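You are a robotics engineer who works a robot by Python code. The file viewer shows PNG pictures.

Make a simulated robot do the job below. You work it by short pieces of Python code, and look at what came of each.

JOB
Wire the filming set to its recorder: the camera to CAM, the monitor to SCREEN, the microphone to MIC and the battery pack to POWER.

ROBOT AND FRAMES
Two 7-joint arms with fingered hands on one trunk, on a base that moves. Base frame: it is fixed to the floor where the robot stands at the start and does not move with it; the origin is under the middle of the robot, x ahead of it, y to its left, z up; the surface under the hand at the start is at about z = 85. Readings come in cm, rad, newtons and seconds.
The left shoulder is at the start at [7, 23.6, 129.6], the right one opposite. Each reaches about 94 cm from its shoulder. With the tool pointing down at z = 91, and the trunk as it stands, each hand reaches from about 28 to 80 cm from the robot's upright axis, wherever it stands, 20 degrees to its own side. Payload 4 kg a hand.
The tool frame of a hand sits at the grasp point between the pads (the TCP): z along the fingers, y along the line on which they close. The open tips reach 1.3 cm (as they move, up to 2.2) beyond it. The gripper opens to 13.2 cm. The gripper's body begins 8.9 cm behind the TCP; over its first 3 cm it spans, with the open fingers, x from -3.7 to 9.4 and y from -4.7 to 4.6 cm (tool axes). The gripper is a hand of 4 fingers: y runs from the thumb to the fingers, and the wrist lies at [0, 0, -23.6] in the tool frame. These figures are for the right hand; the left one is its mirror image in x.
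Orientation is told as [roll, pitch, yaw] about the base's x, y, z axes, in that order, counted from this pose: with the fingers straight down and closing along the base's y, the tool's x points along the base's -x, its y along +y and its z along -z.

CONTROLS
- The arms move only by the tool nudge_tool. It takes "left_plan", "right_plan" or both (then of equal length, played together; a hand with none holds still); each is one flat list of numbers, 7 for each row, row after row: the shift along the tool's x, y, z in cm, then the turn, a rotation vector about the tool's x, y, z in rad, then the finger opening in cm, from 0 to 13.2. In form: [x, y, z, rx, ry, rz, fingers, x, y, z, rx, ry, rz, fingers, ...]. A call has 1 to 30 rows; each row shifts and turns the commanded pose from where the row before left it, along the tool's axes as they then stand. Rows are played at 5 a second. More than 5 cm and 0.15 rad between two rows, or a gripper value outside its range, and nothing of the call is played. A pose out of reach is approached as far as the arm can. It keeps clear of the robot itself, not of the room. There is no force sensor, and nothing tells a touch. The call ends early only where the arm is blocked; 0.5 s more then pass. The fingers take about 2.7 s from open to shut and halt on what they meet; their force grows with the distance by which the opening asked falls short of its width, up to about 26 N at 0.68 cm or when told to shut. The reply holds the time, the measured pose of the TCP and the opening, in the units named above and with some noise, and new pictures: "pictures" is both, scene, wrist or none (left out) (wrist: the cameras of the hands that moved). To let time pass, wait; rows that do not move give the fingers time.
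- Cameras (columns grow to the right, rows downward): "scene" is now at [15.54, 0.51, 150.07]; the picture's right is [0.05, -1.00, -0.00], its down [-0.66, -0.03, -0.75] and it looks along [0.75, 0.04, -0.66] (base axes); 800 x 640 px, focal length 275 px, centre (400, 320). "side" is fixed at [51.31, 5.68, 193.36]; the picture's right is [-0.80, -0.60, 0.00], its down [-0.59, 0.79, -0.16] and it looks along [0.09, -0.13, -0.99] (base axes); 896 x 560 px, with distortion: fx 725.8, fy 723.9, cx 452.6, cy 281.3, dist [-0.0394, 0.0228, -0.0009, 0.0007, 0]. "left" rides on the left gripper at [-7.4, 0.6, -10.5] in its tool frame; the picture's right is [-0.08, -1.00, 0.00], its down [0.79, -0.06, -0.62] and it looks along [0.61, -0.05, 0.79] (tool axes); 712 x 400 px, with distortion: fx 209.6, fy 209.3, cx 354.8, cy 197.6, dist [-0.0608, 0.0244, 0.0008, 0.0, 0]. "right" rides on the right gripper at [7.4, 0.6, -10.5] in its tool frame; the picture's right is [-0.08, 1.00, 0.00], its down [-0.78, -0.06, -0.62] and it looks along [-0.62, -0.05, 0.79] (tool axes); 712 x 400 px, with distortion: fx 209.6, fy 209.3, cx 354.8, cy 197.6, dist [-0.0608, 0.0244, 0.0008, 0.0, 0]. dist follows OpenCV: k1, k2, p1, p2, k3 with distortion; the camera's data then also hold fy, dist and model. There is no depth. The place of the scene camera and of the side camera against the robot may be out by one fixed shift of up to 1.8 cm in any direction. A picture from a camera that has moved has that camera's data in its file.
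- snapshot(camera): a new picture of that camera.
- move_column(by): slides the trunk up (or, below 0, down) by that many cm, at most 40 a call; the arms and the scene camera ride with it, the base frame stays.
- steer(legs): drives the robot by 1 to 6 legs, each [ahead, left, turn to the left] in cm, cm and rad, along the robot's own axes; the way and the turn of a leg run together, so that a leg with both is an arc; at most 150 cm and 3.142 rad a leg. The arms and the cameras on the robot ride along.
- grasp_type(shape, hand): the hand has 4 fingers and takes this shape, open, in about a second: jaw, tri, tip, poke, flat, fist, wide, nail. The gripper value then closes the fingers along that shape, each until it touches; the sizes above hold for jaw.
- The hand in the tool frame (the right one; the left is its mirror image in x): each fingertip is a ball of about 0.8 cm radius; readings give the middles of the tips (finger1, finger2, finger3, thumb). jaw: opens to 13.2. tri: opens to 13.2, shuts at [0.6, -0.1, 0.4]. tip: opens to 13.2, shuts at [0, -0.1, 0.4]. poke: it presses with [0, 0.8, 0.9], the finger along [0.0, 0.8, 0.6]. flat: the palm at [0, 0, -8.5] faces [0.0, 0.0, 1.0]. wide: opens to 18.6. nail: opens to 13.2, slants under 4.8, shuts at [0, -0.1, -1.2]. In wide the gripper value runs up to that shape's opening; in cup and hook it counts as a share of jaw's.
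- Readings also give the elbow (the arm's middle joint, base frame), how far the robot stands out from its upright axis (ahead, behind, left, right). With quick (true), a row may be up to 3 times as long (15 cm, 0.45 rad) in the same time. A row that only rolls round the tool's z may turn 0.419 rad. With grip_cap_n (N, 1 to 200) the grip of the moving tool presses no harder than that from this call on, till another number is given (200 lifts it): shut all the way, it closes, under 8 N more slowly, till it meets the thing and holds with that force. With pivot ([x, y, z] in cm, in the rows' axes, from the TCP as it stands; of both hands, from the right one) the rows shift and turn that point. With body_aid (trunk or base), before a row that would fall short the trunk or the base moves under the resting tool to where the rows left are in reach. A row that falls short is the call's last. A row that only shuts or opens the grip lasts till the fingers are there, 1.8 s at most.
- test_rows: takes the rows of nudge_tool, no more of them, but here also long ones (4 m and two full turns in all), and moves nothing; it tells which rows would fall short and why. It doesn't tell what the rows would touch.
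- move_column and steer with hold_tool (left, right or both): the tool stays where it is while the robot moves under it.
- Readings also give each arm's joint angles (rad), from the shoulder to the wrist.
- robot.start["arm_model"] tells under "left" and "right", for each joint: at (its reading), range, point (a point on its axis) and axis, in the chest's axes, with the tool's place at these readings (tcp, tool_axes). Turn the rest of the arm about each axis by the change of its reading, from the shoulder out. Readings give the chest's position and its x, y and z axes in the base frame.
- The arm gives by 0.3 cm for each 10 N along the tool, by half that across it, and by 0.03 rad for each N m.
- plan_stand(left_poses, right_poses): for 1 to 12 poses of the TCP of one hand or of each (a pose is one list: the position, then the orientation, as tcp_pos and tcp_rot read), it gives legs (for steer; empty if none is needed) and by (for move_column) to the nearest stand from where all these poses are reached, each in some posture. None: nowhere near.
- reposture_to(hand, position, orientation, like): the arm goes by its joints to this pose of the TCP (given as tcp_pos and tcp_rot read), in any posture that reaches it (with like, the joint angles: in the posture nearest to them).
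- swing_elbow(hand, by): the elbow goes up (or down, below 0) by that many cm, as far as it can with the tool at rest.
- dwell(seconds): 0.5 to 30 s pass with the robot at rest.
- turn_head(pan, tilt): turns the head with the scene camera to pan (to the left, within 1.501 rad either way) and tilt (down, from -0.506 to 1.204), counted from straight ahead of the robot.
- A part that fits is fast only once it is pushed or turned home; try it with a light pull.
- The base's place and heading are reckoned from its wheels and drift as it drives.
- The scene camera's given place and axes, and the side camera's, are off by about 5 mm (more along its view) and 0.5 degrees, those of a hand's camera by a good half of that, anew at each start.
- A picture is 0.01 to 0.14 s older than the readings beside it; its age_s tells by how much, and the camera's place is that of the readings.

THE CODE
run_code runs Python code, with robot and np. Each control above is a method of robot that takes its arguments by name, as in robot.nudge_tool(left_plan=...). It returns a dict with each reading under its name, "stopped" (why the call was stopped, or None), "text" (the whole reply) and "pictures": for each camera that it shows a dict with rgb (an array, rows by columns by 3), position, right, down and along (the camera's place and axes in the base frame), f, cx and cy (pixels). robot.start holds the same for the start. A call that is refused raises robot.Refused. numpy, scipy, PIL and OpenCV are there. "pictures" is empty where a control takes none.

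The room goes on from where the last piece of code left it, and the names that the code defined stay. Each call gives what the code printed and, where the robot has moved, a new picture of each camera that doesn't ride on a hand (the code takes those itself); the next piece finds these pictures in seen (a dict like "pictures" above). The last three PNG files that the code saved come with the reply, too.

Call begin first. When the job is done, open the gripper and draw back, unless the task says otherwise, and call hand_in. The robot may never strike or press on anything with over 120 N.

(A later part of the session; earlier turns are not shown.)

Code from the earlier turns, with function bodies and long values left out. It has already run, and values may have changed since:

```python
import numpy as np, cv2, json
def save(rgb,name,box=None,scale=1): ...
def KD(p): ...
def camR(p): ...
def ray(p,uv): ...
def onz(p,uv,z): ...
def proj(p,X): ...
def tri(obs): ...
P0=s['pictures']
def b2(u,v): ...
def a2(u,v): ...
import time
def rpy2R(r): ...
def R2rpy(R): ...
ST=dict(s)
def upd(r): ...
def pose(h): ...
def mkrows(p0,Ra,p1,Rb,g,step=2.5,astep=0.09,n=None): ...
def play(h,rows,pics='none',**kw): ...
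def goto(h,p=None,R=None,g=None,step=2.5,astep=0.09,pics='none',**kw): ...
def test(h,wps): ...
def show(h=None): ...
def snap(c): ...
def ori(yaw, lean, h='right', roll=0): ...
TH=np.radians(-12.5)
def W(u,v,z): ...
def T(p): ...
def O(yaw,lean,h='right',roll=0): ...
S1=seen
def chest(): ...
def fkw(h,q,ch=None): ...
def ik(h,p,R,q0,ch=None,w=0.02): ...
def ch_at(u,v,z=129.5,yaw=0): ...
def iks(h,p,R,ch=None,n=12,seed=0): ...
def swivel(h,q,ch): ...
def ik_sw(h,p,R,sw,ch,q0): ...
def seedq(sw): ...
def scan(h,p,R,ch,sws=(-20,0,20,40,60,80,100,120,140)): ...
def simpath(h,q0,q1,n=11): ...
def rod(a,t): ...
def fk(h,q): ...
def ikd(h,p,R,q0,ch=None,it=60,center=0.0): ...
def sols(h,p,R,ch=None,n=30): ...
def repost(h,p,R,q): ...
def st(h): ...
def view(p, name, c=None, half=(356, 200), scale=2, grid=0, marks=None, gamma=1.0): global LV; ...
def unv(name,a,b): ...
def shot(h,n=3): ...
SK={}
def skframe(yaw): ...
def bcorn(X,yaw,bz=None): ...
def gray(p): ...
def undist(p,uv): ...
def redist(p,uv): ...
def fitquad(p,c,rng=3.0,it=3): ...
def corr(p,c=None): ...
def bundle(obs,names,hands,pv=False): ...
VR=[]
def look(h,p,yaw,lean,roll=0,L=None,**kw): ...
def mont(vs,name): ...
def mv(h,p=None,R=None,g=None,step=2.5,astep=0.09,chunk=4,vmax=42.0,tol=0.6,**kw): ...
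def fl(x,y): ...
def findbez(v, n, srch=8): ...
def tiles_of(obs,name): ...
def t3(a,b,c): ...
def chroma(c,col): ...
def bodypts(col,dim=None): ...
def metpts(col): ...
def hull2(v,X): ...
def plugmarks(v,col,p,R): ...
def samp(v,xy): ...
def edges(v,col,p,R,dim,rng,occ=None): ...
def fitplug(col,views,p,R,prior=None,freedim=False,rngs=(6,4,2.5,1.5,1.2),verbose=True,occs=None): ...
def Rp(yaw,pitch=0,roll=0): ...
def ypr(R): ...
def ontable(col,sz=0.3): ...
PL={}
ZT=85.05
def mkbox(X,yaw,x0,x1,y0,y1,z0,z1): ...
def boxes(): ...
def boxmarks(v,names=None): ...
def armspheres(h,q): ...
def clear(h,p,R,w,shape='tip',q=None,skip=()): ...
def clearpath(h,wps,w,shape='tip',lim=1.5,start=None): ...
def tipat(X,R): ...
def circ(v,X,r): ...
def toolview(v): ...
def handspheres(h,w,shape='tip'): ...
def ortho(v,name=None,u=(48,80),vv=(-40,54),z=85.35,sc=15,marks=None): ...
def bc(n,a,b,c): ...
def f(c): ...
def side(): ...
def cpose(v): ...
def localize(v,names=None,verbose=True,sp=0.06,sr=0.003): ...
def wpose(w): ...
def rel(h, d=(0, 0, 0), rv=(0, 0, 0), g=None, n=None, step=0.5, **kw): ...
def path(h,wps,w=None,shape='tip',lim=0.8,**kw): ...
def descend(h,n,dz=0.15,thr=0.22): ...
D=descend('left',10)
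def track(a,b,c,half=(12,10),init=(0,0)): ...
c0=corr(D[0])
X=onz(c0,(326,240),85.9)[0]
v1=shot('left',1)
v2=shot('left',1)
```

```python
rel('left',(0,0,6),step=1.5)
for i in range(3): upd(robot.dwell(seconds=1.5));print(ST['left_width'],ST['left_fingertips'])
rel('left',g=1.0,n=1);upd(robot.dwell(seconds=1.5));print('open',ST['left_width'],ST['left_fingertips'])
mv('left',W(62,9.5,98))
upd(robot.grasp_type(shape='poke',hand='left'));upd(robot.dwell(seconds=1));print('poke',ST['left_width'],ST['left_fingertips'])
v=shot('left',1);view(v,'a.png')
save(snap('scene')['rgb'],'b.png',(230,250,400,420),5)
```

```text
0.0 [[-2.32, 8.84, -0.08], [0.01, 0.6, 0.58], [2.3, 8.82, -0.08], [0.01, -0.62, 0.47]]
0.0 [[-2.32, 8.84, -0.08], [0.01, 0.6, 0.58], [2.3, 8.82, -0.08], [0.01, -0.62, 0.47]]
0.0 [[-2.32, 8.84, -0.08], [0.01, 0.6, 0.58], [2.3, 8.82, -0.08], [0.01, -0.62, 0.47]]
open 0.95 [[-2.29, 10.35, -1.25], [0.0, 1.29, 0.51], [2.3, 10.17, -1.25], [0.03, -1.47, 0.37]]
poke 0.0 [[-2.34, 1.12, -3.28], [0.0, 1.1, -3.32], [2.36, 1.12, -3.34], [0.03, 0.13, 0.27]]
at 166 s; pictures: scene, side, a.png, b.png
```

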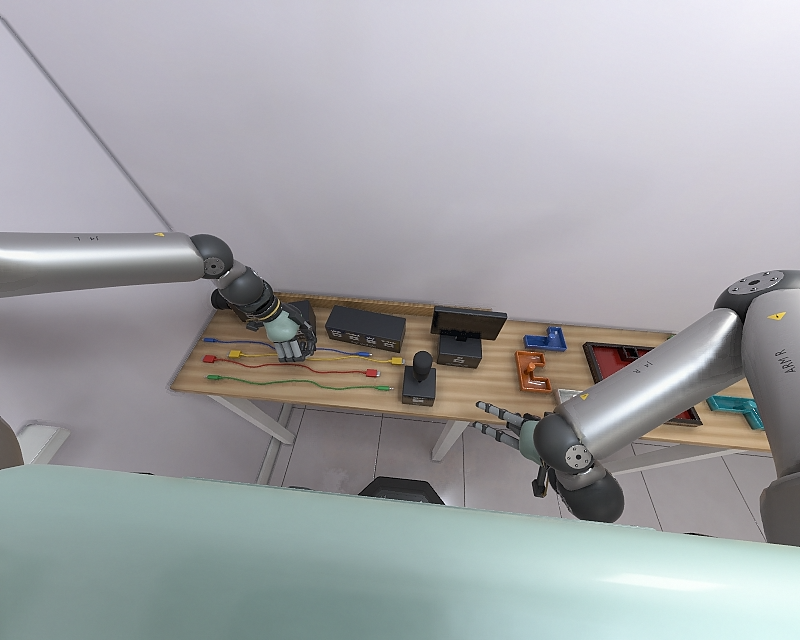

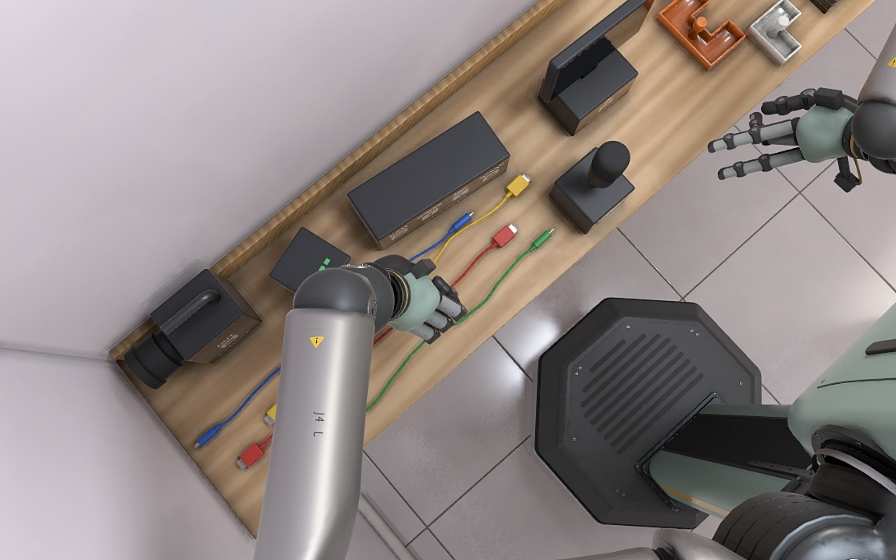

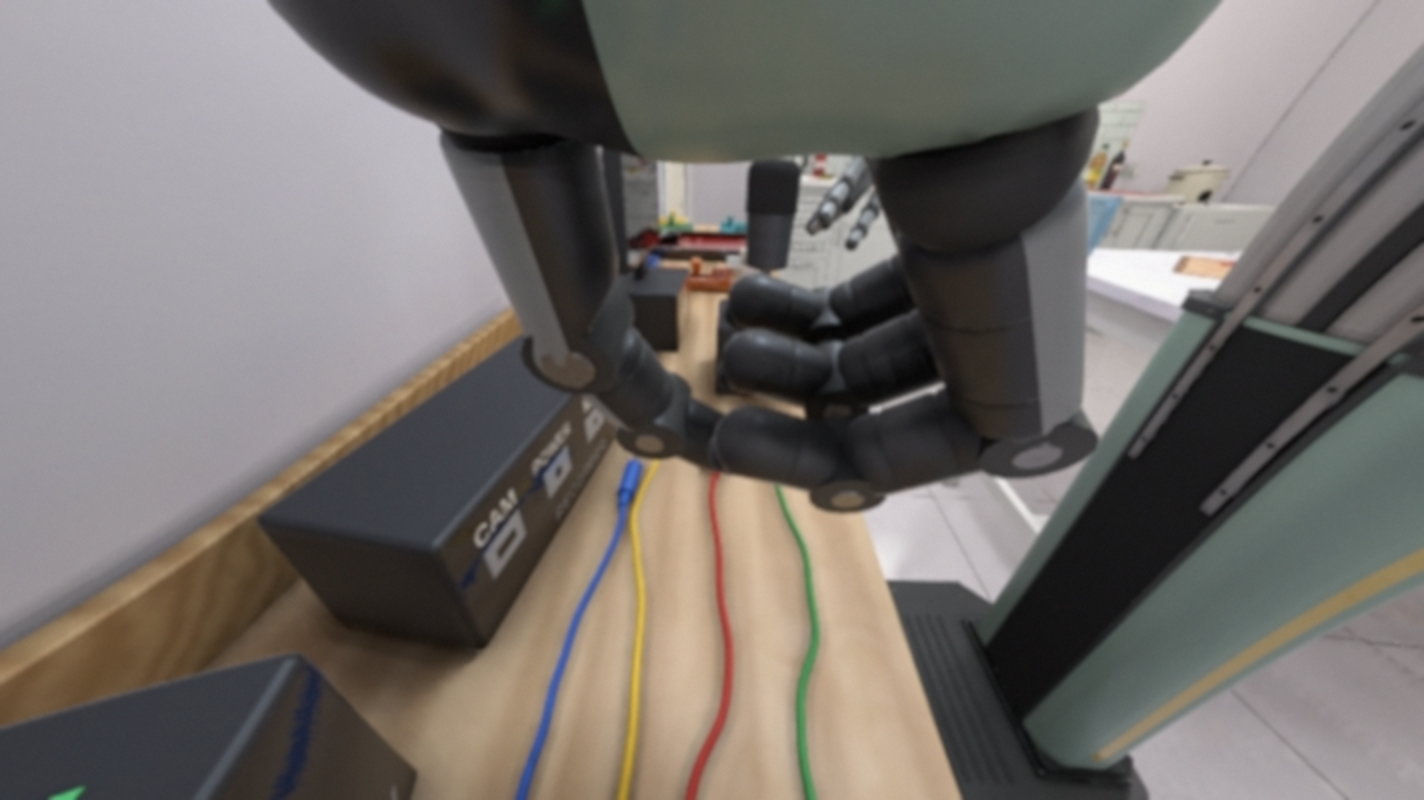

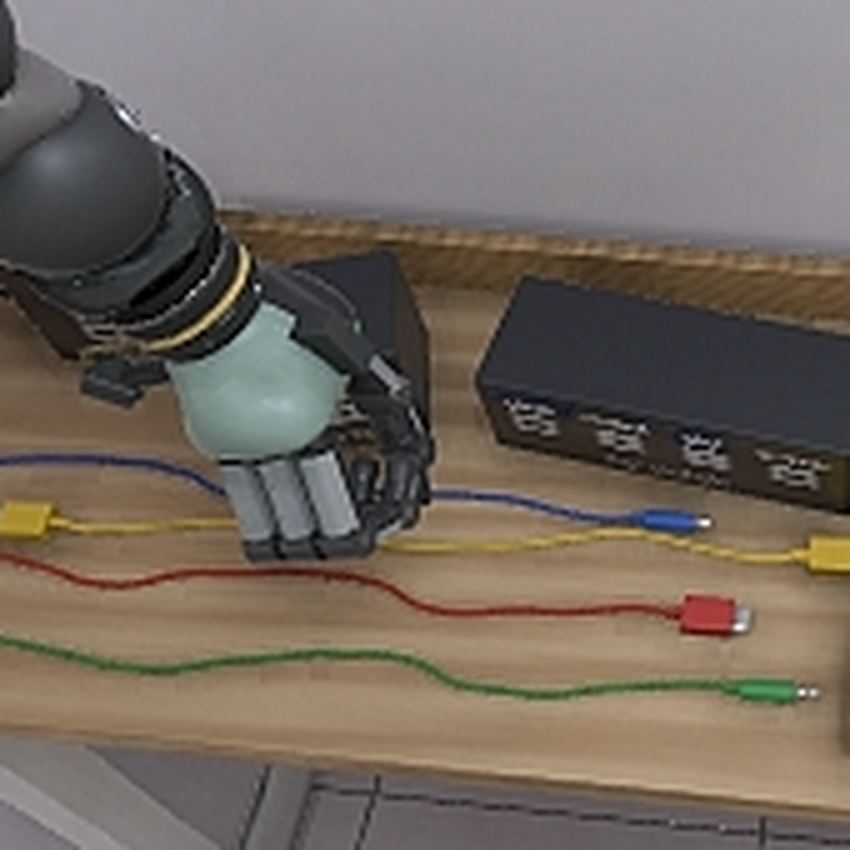

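```python
upd(robot.grasp_type(shape='tip',hand='left'));goto('left',g=1.6);upd(robot.dwell(seconds=2))
Ra=O(-90,8,'left',-3)
wp=[(tipat(W(65.1,9.0,90),Ra),Ra),(tipat(W(65.1,9.0,87.0),Ra),Ra)]
if path('left',wp+[(tipat(W(65.1,9.0,86.2),Ra),Ra),(tipat(W(65.1,29,86.2),Ra),Ra)]):
    for p,R in wp: mv('left',p,R)
    upd(robot.dwell(seconds=.5))
    st('left');v=shot('left',2);w=corr(v);p,R=cpose(v)
    tips=[p+R@np.array(x) for x in ST['left_fingertips']];print(T(np.array(tips)))
    ortho(w,'b.png',(52,75),(-10,20),85.5,36,marks=[(x,.8,(255,0,255)) for x in tips])
```

```text
clear left [(('th', 'bat'), (-0.93, 3.65)), (('thtip', 'table'), (0.26, 4.0)), (('f2tip', 'table'), (0.44, 4.0)), (('thtip', 'bat'), (0.75, 3.65))] jmargin 0.26
every row is in reach
left uvz [64.98  9.38 87.44] yaw -90.1 lean 8.3 roll -2.9 w 1.72 elbow [ 50.  28. 136.] q [1.438, 0.738, -2.15, 1.552, -0.829, 0.047, -0.763] chest [ 16.4 -16.9 141.8]
[[54.915 11.834 88.811]
 [63.48   9.425 87.047]
 [55.107  7.266 89.349]
 [66.891  9.364 86.986]]
at 174 s; pictures: scene, side, b.png
```

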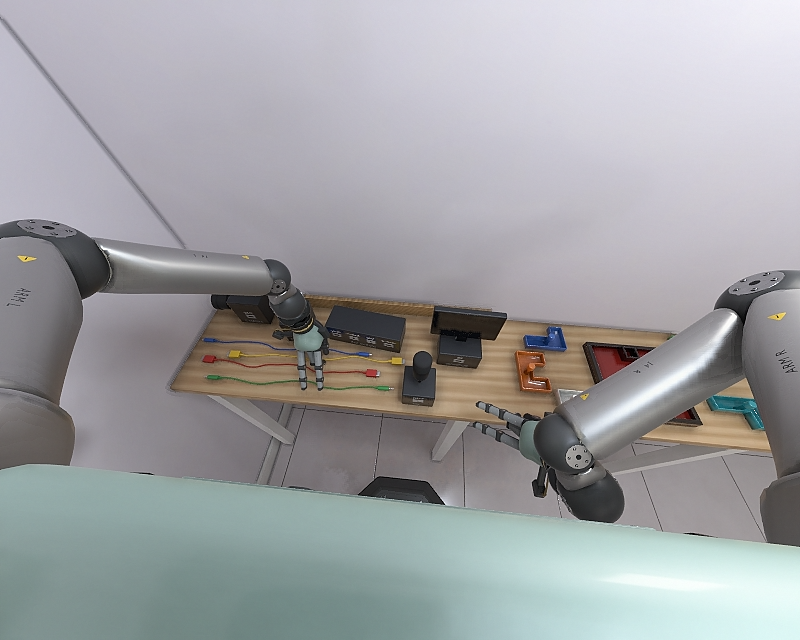

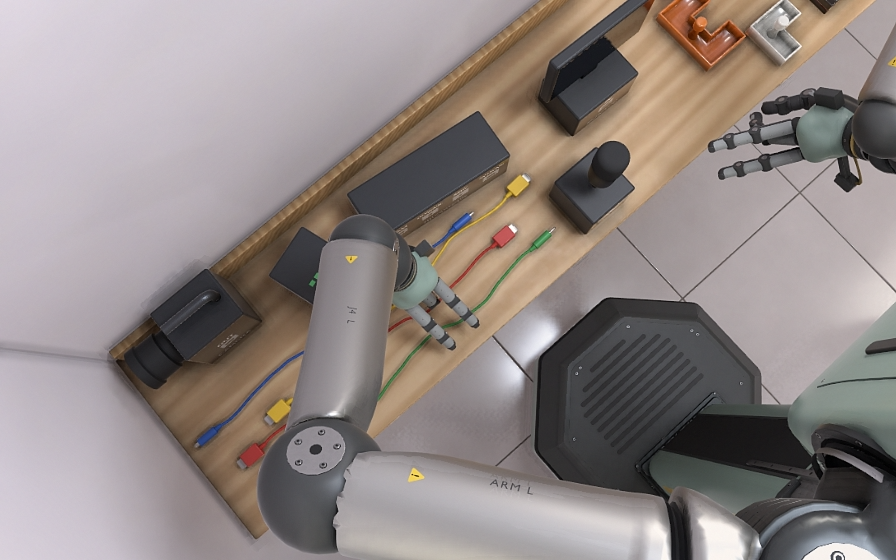

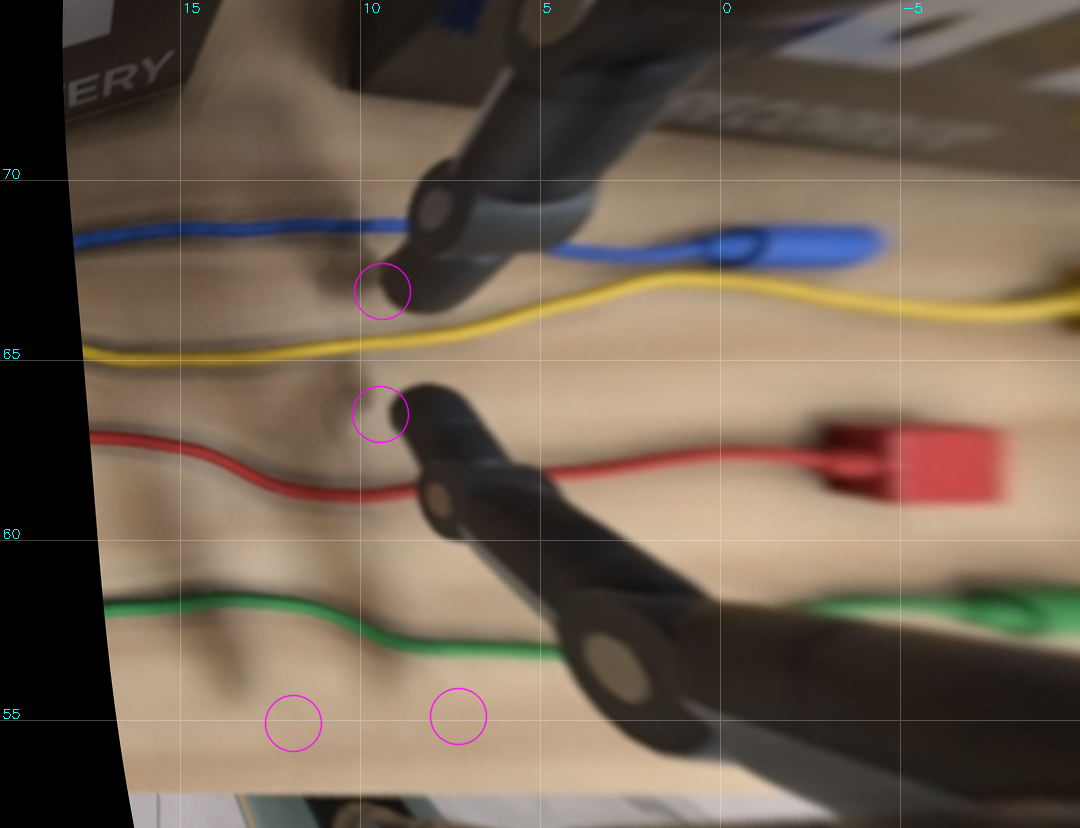

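```python
rel('left',(0,0,8),step=2)
res=[]
for h in('left','right'):
    q0=np.array(ST['left_joint angles']) if h=='left' else np.array([0.621,-0.044,-1.398,1.489,-0.298,-1.618,0.25])
    for yaw in(-10,-5,0,5,10):
        for lean in(0,5,10,15,20,25):
            for roll in(-20,-15,-10,-5,0):
                R=O(yaw,lean,h,roll);worst=(9,None);q=q0;mm=9
                for X in(W(66.3,-11.5,87.0+abs(roll)*.02),W(63.6,-10.3,87.0+abs(roll)*.02)):
                    p=tipat(X,R);q,e,m=ikd(h,p,R,q);mm=min(mm,m if e<.05 else -1)
                    for k,x in clear(h,p,R,0.4,'tip',q).items():
                        if k[1]=='table': x-=0.0 if k[0][-3:]=='tip' else 0.3
                        if k[1]=='table' and k[0][-3:]=='tip': continue
                        if x<worst[0]: worst=(x,k)
                res.append((round(worst[0],2),h,yaw,lean,roll,worst[1],round(mm,2)))
for h in('left','right'):
    for r_ in sorted([x for x in res if x[1]==h],key=lambda x:-x[0])[:8]: print(r_)
```

```text
(np.float64(-0.06), 'left', 10, 0, -20, ('f1', 'micbase'), np.float64(0.61))
(np.float64(-0.25), 'left', 10, 0, -15, ('f1', 'micbase'), np.float64(0.53))
(np.float64(-0.31), 'left', 10, 5, -20, ('f1', 'micbase'), np.float64(0.67))
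(np.float64(-0.38), 'left', 10, 0, -10, ('f1', 'micbase'), np.float64(0.44))
(np.float64(-0.47), 'left', 10, 0, -5, ('f1', 'micbase'), np.float64(0.36))
(np.float64(-0.5), 'left', 10, 0, 0, ('f1', 'micbase'), np.float64(0.27))
(np.float64(-0.5), 'left', 10, 10, -20, ('f1', 'micbase'), np.float64(0.73))
(np.float64(-0.53), 'left', 10, 5, -15, ('f1', 'micbase'), np.float64(0.57))
(np.float64(0.03), 'right', 5, 0, -10, ('forearm', 'michead'), np.float64(0.17))
(np.float64(0.03), 'right', 10, 0, -10, ('forearm', 'michead'), np.float64(0.17))
(np.float64(0.02), 'right', -5, 0, -10, ('forearm', 'michead'), np.float64(0.16))
(np.float64(0.02), 'right', 0, 0, -10, ('forearm', 'michead'), np.float64(0.16))
(np.float64(0.02), 'right', 10, 15, -10, ('th', 'micbase'), np.float64(0.37))
(np.float64(-0.01), 'right', -5, 0, -15, ('f1', 'table'), np.float64(0.14))
(np.float64(-0.01), 'right', 0, 0, -15, ('f1', 'table'), np.float64(0.14))
(np.float64(-0.01), 'right', 5, 0, -15, ('f1', 'table'), np.float64(0.15))
at 175 s; pictures: scene, side
```

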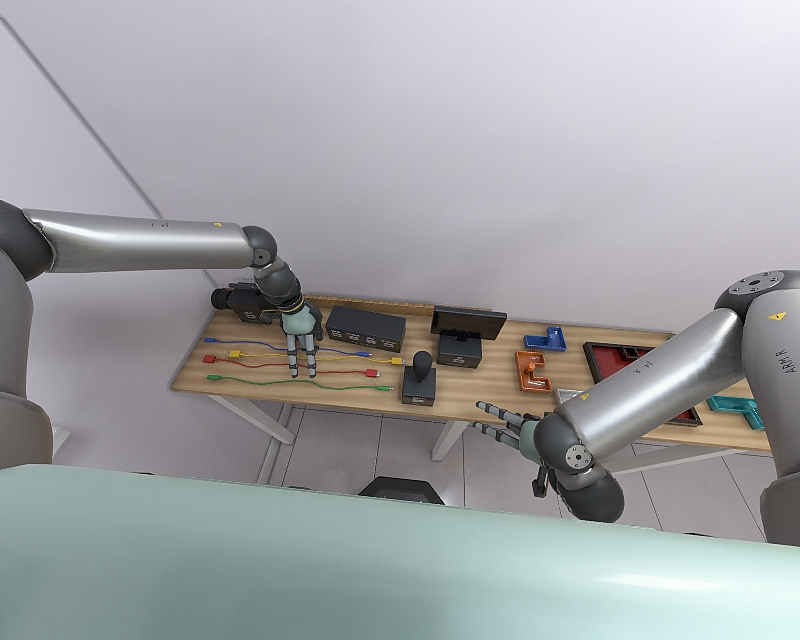

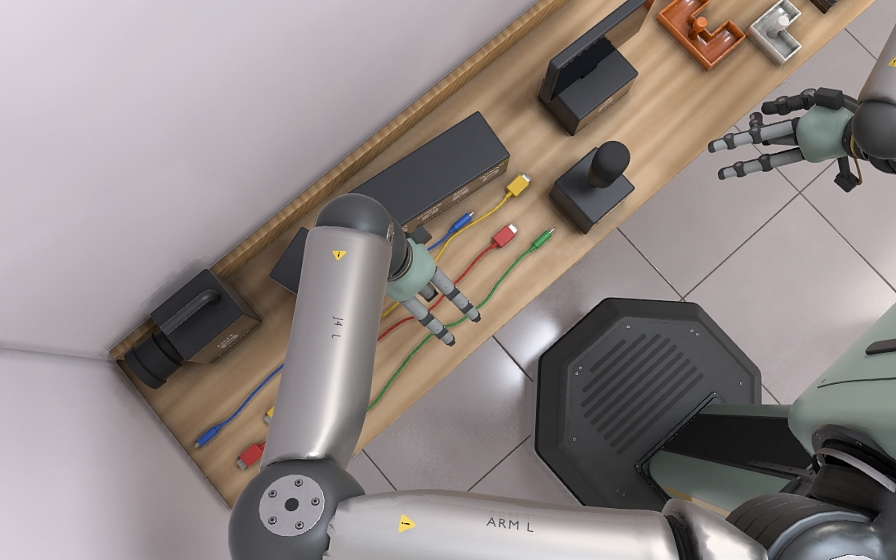

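```python
_hs=handspheres
def handspheres(h,w,shape='tip'):
    if shape!='poke': return _hs(h,w,shape)
    N,P,r=_hs('right',0,'tip');S=[(n,p,x) for n,p,x in zip(N,P,r) if n[0] not in'ft']
    def cap(a,b,ra,rb,name,n=4):
        for t in np.linspace(0,1,n): S.append((name,np.array(a)*(1-t)+np.array(b)*t,ra*(1-t)+rb*t))
    cap((0,.13,.27),(0,-1.7,-.7),.8,.92,'thtip');cap((0,-1.7,-.7),(0,-3.3,-3.6),.92,1.1,'th');cap((0,-3.3,-3.6),(0,-2.9,-9.5),1.1,1.25,'th',5)
    for x,nm in((2.3,'f1'),(0,'f2'),(-2.3,'f3')):
        cap((x,1.1,-3.3),(x,3.2,-2.6),.8,.92,nm);cap((x,3.2,-2.6),(x,5.7,-3.7),.92,1.1,nm);cap((x,5.7,-3.7),(x,2.9,-9.5),1.1,1.25,nm,5)
    P=np.array([s_[1] for s_ in S]);P[:,0]*=(1 if h=='right' else -1)
    return [s_[0] for s_ in S],P,np.array([s_[2] for s_ in S])
# microphone head: triangulate its axis
def trv(l): X,res=tri([(corr(VR[i]),fl(x/2,y/2)) for i,x,y in l]);return T(X),np.round(res,1).tolist()
print('band',trv([(4,692,188),(9,1143,208)]),'bottom',trv([(4,697,284),(9,1117,333)]))
v=corr(VR[4]);d=np.linalg.norm(W(57.5,-18.6,101)-v['position']);print('radius',(735-649)/2/209.6*((W(57.5,-18.6,101)-v['position'])@camR(v)[:,2])/2)
print('top',T(tri([(corr(VR[4]),fl(345,45)),(corr(dict(P0['side'],h='side')),(611,158))])[0]) , T(tri([(corr(VR[4]),fl(345,45)),(corr(dict(S1['side'],h='side')),(611,158))])[0]))
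```

```text
band (array([ 57.86 , -18.639, 100.819]), [[0.0, 0.4], [0.2, -0.5]]) bottom (array([ 57.692, -18.678,  96.112]), [[0.0, -0.1], [-0.0, 0.1]])
radius 2.0709831908228122
top [ 58.126 -18.346 105.015] [ 58.126 -18.346 105.015]
at 175 s; pictures: none, as the robot has not moved
```

```python
_bx=boxes
def boxes():
    B=_bx();B['micbase']=mkbox(*SK['MICD'],0,8,-4.25,4.25,ZT,92.1);B['screen']=mkbox(*SK['MON'],4.4,6.2,-8.8,8.8,94.3,105.3)
    B['camera']=mkbox(*SK['CAMERA'],0,8,-5,5,ZT,95.2)
    B['michead']=mkbox(*SK['MICD'],3.9,3.9,0,0,96.5,103);return B
BRAD={'michead':2.1}
import functools
_hs2=handspheres
@functools.lru_cache(None)
def handspheres(h,w,shape='tip'): return _hs2(h,w,shape)
def clear(h,p,R,w,shape='tip',q=None,B=None):
    N,P,r=handspheres(h,round(w,1),shape);X=P@R.T+p
    if q is not None:
        N2,X2,r2=armspheres(h,q);N=N+N2;X=np.vstack([X,X2]);r=np.r_[r,r2]
    out={}
    for n,(c,Rb,e) in (B or boxes()).items():
        d=np.abs((X-c)@Rb)-e;dist=np.linalg.norm(np.maximum(d,0),axis=1)+np.minimum(d.max(1),0)-r-BRAD.get(n,0)
        for i in np.where(dist<5)[0]:
            k=(N[i],n)
            if k not in out or dist[i]<out[k]: out[k]=dist[i]
    return out
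B=boxes();res=[];t0=time.time()
for h,shape in(('left','tip'),('left','poke'),('right','tip'),('right','poke')):
    rr=[]
    for yaw in range(-130,51,10):
        for lean in range(0,61,10):
            for roll in range(-30,31,10):
                R=O(yaw,lean,h,roll);worst=(9,None)
                for X in(W(66.3,-11.2,87.0),W(63.6,-10.0,87.0)):
                    for k,x in clear(h,tipat(X,R),R,0.4,shape,None,B).items():
                        if k[1]=='table': x-=0.5
                        if k[1]=='table' and k[0][-3:]=='tip': continue
                        if x<worst[0]: worst=(x,k)
                rr.append((round(float(worst[0]),2),h,shape,yaw,lean,roll,worst[1]))
    for r_ in sorted(rr,key=lambda x:-x[0])[:5]: print(r_)
print(time.time()-t0)
def inspose(h,n,back,lean=30,roll=0,grip=2.2,up=0.25):
    X,yw=SK[n];R=O(np.degrees(yw-TH),lean,h,roll);return tipat(X-skframe(yw)[0]*(back+grip)+[0,0,up],R),R
for h,n,w_,roll in[('left','CAM',2,0),('left','POWER',1.1,0),('left','MON',2,0),('left','MICD',1.1,0),('right','SCREEN',2,0),('right','MIC',1.1,10),('right','BAT',1.1,0),('right','CAMERA',2,0)]:
    for lean in(20,30):
        o={}
        for back in(0,1.5):
            for k,x in clear(h,*inspose(h,n,back,lean,roll),w_+0.8*(back==0)).items(): o[k]=min(x,o.get(k,9))
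        print(h,n,lean,[(k,round(float(x),2)) for k,x in sorted(o.items(),key=lambda x:x[1]) if x<1.3])
```

```text
(0.88, 'left', 'tip', 20, 0, -10, ('f1', 'micbase'))
(0.74, 'left', 'tip', 20, 0, -20, ('th', 'table'))
(0.74, 'left', 'tip', 30, 0, -20, ('th', 'table'))
(0.72, 'left', 'tip', 30, 10, -20, ('th', 'table'))
(0.53, 'left', 'tip', 40, 0, -20, ('f3', 'rec'))
(1.05, 'left', 'poke', -130, 0, 30, ('f1', 'table'))
(1.05, 'left', 'poke', -120, 0, 30, ('f1', 'table'))
(1.05, 'left', 'poke', -110, 0, 30, ('f1', 'table'))
(0.74, 'left', 'poke', -50, 40, -20, ('th', 'table'))
(0.72, 'left', 'poke', -70, 40, 10, ('f3', 'micbase'))
(1.2, 'right', 'tip', 10, 0, 0, ('th', 'micbase'))
(1.1, 'right', 'tip', 20, 0, 0, ('cam', 'michead'))
(0.57, 'right', 'tip', 10, 0, 10, ('cam', 'michead'))
(0.56, 'right', 'tip', 20, 10, 0, ('cam', 'michead'))
(0.44, 'right', 'tip', 0, 0, 0, ('th', 'micbase'))
(1.82, 'right', 'poke', 20, 10, -20, ('f1', 'table'))
(1.64, 'right', 'poke', 30, 10, -20, ('thtip', 'rec'))
(1.48, 'right', 'poke', 10, 10, -20, ('f3', 'rec'))
(1.39, 'right', 'poke', 20, 10, -10, ('th', 'micbase'))
(1.32, 'right', 'poke', 20, 0, -20, ('f3', 'rec'))
8.027665853500366
left CAM 20 [(('f3', 'rec'), -0.15)]
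left CAM 30 [(('f3', 'rec'), 0.27)]
left POWER 20 [(('f3', 'rec'), -0.18)]
left POWER 30 [(('f3', 'rec'), 0.24)]
left MON 20 [(('th', 'micbase'), 1.06)]
left MON 30 [(('th', 'micbase'), 0.88)]
left MICD 20 []
left MICD 30 []
right SCREEN 20 [(('f3', 'rec'), -0.28)]
right SCREEN 30 [(('f3', 'rec'), 0.13), (('th', 'micbase'), 1.06)]
right MIC 20 [(('f3', 'rec'), 0.05)]
right MIC 30 [(('f3', 'rec'), 0.51)]
right BAT 20 []
right BAT 30 []
right CAMERA 20 [(('f3', 'lens'), 0.25)]
right CAMERA 30 [(('f3', 'lens'), 0.66)]
at 175 s; pictures: none, as the robot has not moved
```

```python
goto('left',g=0.3)
Ra=O(20,2,'left',-10)
def thumbat(X,R): return np.array(X)-R@np.array([0,-1.15,.4])
wp=[(W(62,6,99),O(-30,10,'left',-5)),(thumbat(W(63,0,96),Ra),Ra),(thumbat(W(65,-7,93.5),Ra),Ra),(thumbat(W(65.3,-10.5,90),Ra),Ra)]
ok=path('left',wp+[(thumbat(W(66.3,-11.2,88),Ra),Ra),(thumbat(W(66.3,-11.2,87),Ra),Ra),(thumbat(W(63.6,-9.8,87),Ra),Ra),(thumbat(W(64.2,-9,90),Ra),Ra)],lim=1.5)
```

```text
clear left [(('f3', 'screen'), (0.34, 4.0)), (('cam', 'michead'), (0.55, 6.0)), (('f1', 'monbase'), (0.69, 6.0)), (('f1', 'micbase'), (1.15, 7.0)), (('thtip', 'table'), (1.16, 7.0))] jmargin 0.40
every row is in reach
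at 177 s; pictures: scene, side
```

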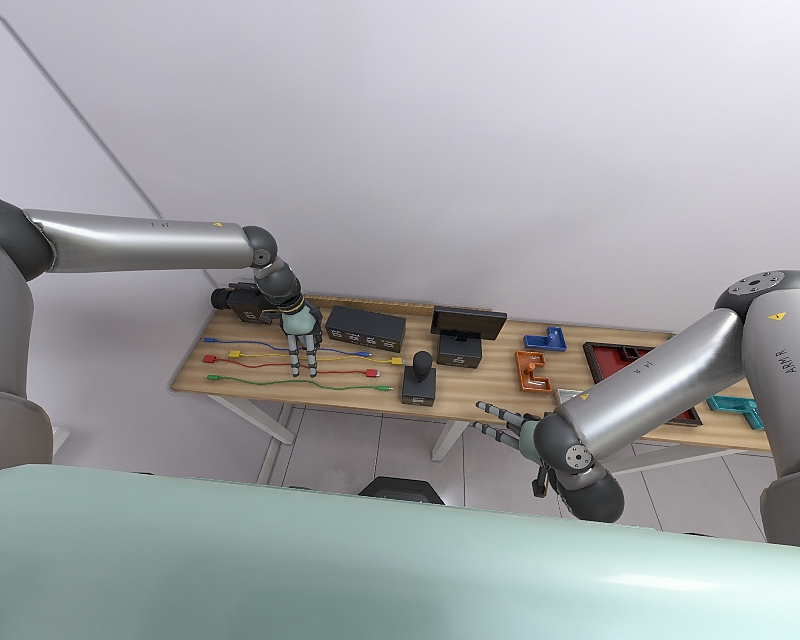

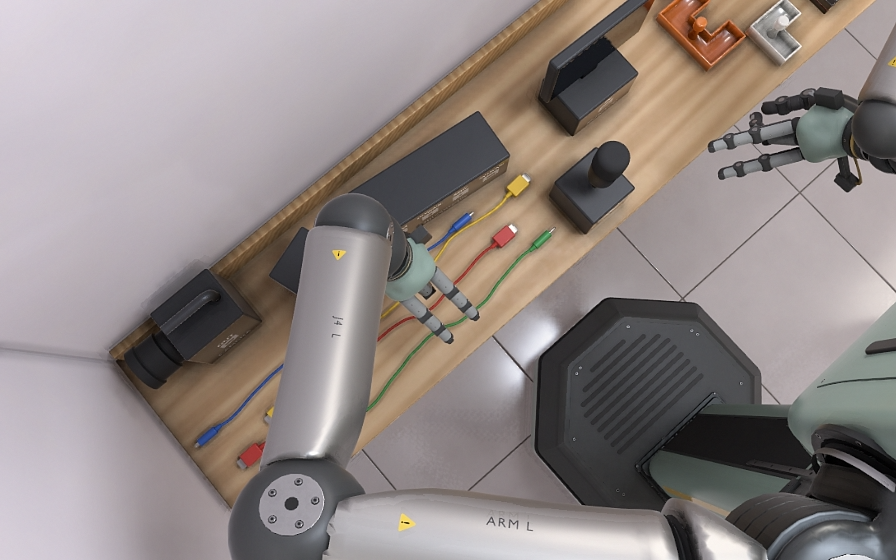

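```python
Ra=O(14,2,'left',-12)
wp=[(W(62,6,99),O(-30,10,'left',-5)),(thumbat(W(63,0,96),Ra),Ra),(thumbat(W(65.3,-6,93),Ra),Ra),(thumbat(W(65.8,-9,90),Ra),Ra)]
Rb=O(20,2,'left',-12)
ok=path('left',wp+[(thumbat(W(66.3,-10.8,88),Ra),Ra),(thumbat(W(66.3,-10.8,87),Ra),Ra),(thumbat(W(63.6,-9.5,87),Rb),Rb),(thumbat(W(64.2,-8.5,90),Rb),Rb)],lim=1.5)
for p,R in wp: mv('left',p,R,step=1.5)
def now(h,n=2,names=None):
    upd(robot.dwell(seconds=.5));v=shot(h,n);w=localize(v,names);p,R=wpose(w);w['p']=p;w['R']=R
    w['tips']=np.array([p+R@np.array(x) for x in ST[h+'_fingertips']]);print('tcp(map)',T(p).round(2),'read',T(pose(h)[0]).round(2),'w',ST[h+'_width']);return w
w=now('left');print(T(w['tips']))
view(w,'a.png',marks=[(circ(w,x,.8),(255,0,0)) for x in w['tips']]+plugmarks(w,'yellow',*PL['yellow'])+plugmarks(w,'red',*PL['red']))
view(side(),'b.png',(540,190),(110,90),5)
```

```text
clear left [(('f3', 'screen'), (0.96, 4.5)), (('f1', 'monbase'), (1.11, 6.0)), (('thtip', 'table'), (1.16, 6.0)), (('f1', 'micbase'), (1.23, 7.0))] jmargin 0.44
every row is in reach
loc ['SCREEN'] [0.03 0.04 0.01] [-0.09  0.07 -0.06] rms 0.09
tcp(map) [66.25 -9.8  90.61] read [66.3  -9.83 90.59] w 0.3
[[ 66.369 -19.798  93.805]
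 [ 66.527 -10.687  90.314]
 [ 70.804 -18.636  94.014]
 [ 66.065  -8.825  90.008]]
at 188 s; pictures: scene, side, a.png, b.png
```

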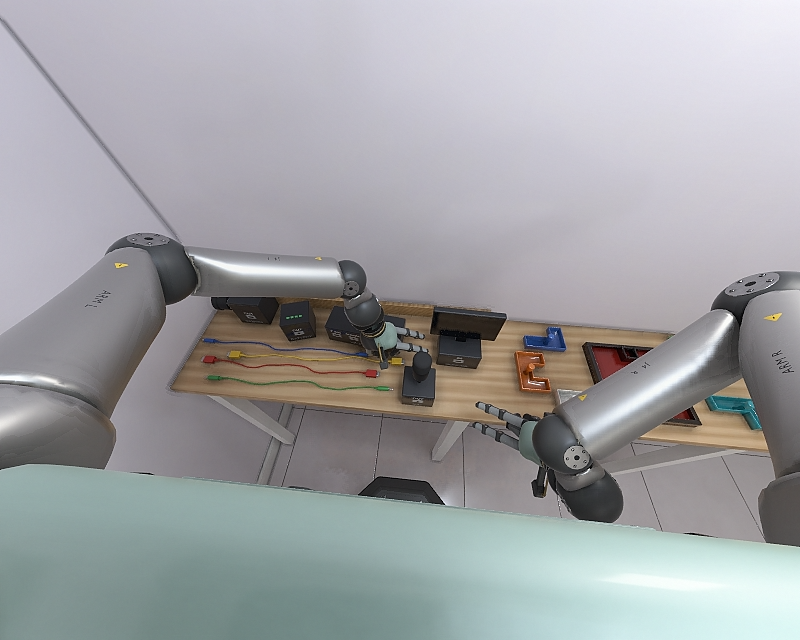

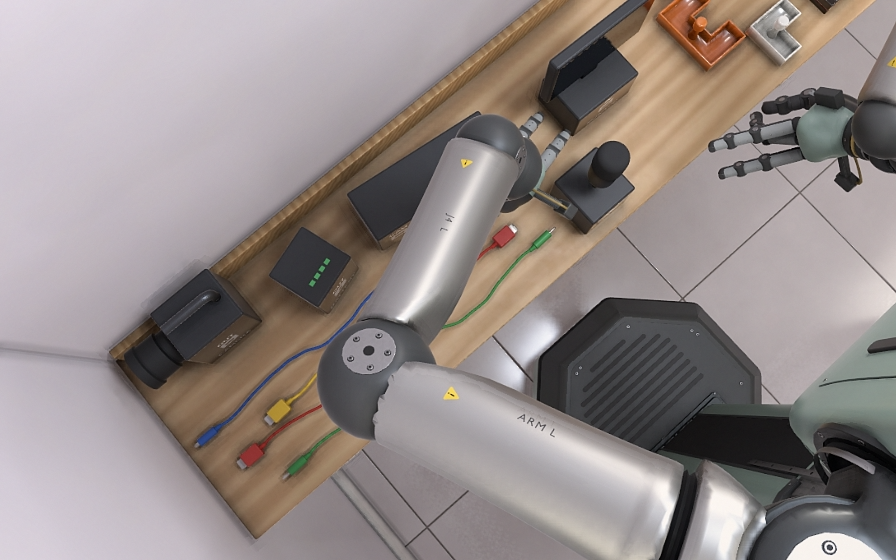

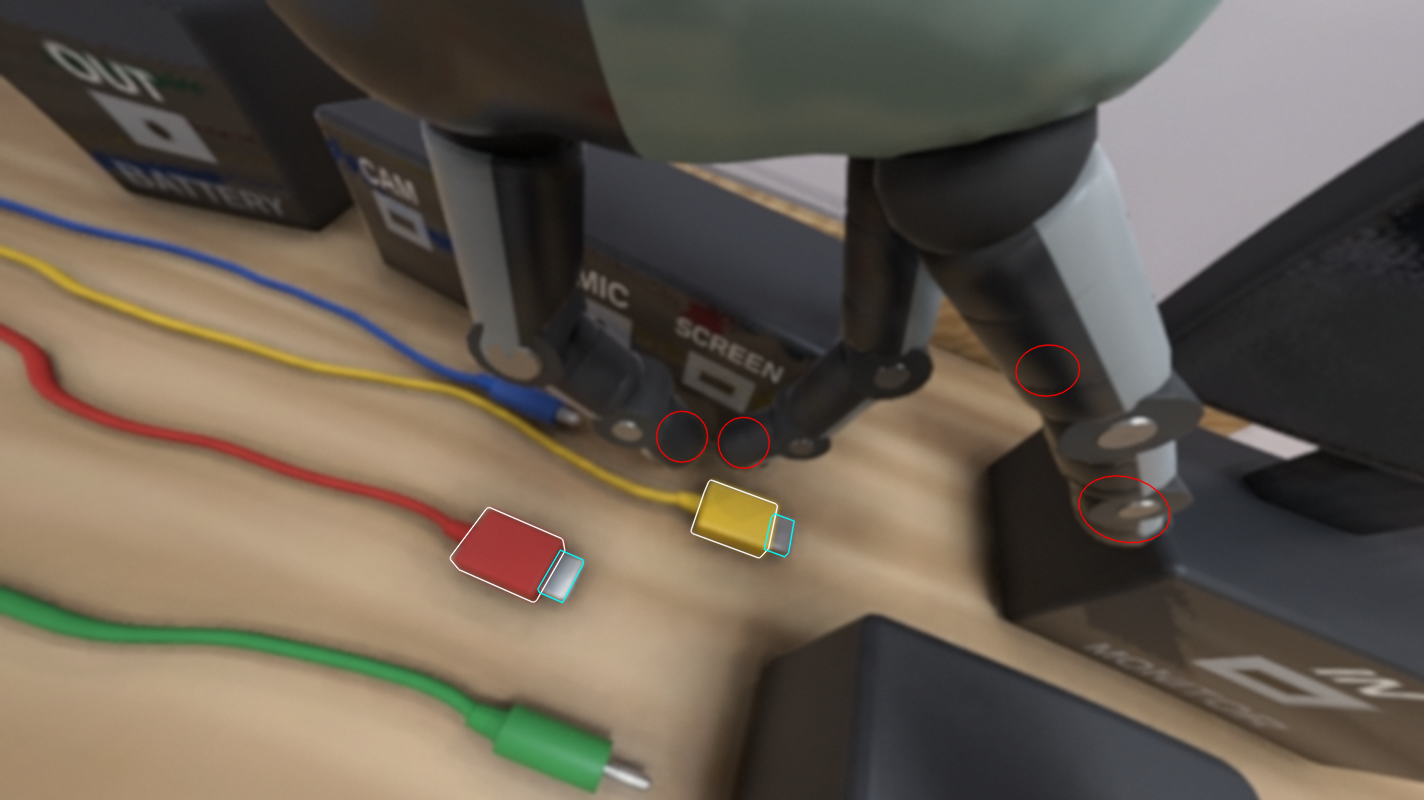

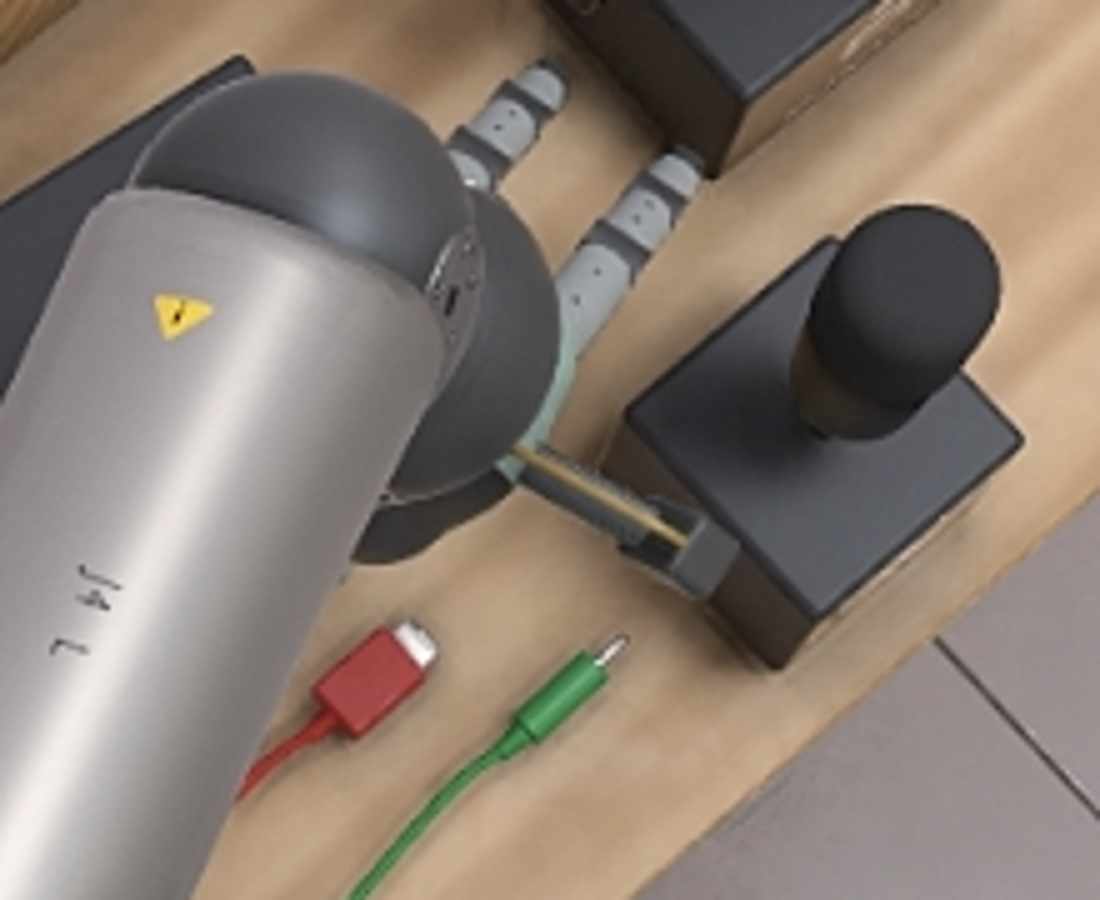

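```python
rel('left',W(66.4,-11.1,87.7)-w['tips'][3],step=1)
D=descend('left',8,thr=0.2)
w=now('left');print(T(w['tips']))
view(w,'a.png',(356,180),(120,70),5,20,marks=plugmarks(w,'yellow',*PL['yellow']))
```

```text
0 [ 66.55 -12.19  88.28] lag 0.00 tipz 87.89 88.29 [0. 0. 0. 0. 0. 0. 0. 0. 0.] 0.3
 1 [ 66.48 -12.05  88.26] lag 0.13 tipz 87.87 88.22 [0. 0. 0. 0. 0. 0. 0. 0. 0.] 0.3
 2 [ 66.51 -12.13  87.99] lag 0.01 tipz 87.60 87.91 [0. 0. 0. 0. 0. 0. 0. 0. 0.] 0.3
 3 [ 66.53 -12.11  87.9 ] lag 0.07 tipz 87.51 87.91 [ 0.    0.    0.    0.    0.    0.   -0.01  0.01 -0.09] 0.32
 4 [ 66.54 -12.13  87.9 ] lag 0.22 tipz 87.51 87.9 [ 0.    0.    0.    0.    0.    0.   -0.01  0.01 -0.09] 0.32
loc ['CAM', 'SCREEN'] [ 0.03  0.   -0.02] [ 0.04  0.03 -0.16] rms 0.22
tcp(map) [ 66.52 -12.12  87.91] read [ 66.52 -12.2   87.9 ] w 0.37
[[ 66.639 -22.114  91.133]
 [ 66.79  -13.012  87.617]
 [ 71.076 -20.951  91.328]
 [ 66.312 -11.146  87.398]]
at 195 s; pictures: scene, side, a.png
```

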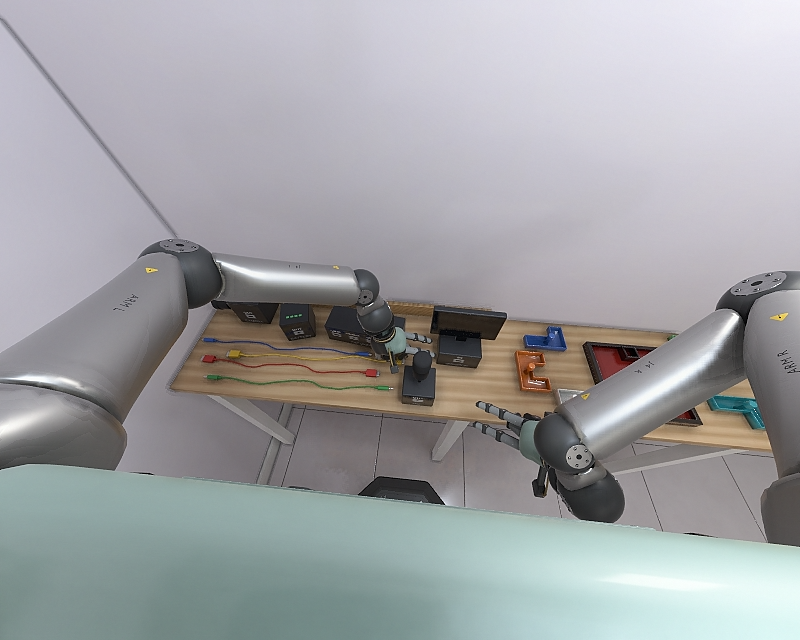

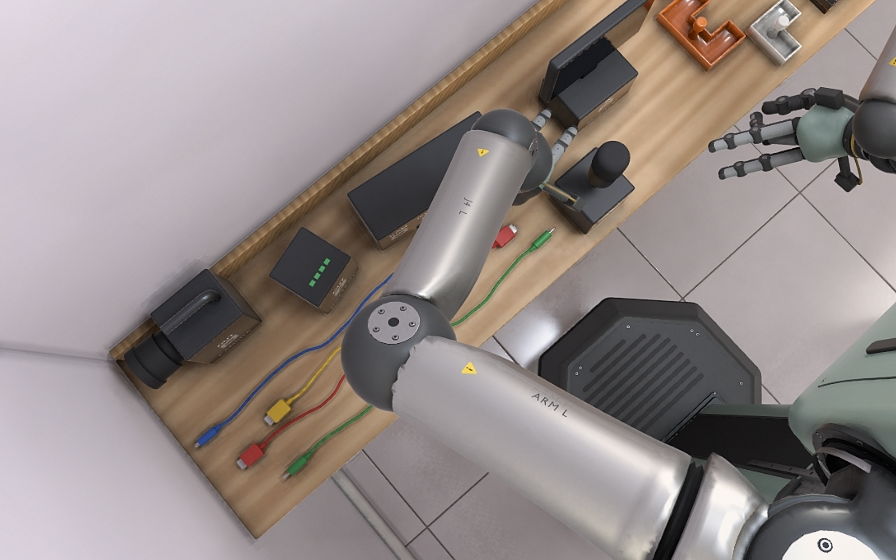

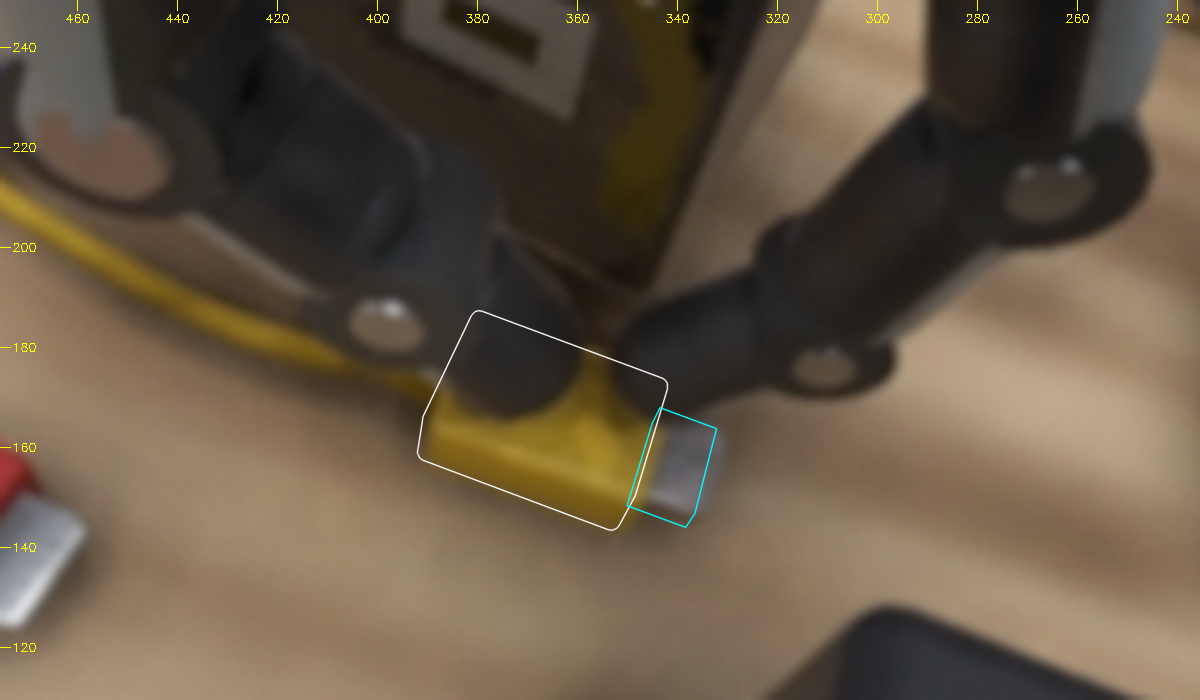

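```python
rel('left',(0,0,-0.08))
rel('left',W(-1.4,0.75,0),rv=(0,0,np.radians(2)),step=0.3)
w=now('left');print(T(w['tips']))
view(w,'a.png',(356,180),(150,90),4,20,marks=plugmarks(w,'yellow',*PL['yellow']))
```

```text
loc ['CAM', 'SCREEN'] [ 0.08  0.02 -0.01] [-0.06  0.12 -0.09] rms 0.27
tcp(map) [ 65.1  -11.3   87.58] read [ 64.96 -11.35  87.55] w 0.36
[[ 65.571 -21.29   90.783]
 [ 65.406 -12.18   87.29 ]
 [ 69.961 -19.968  90.998]
 [ 64.812 -10.314  86.881]]
at 198 s; pictures: scene, side, a.png
```

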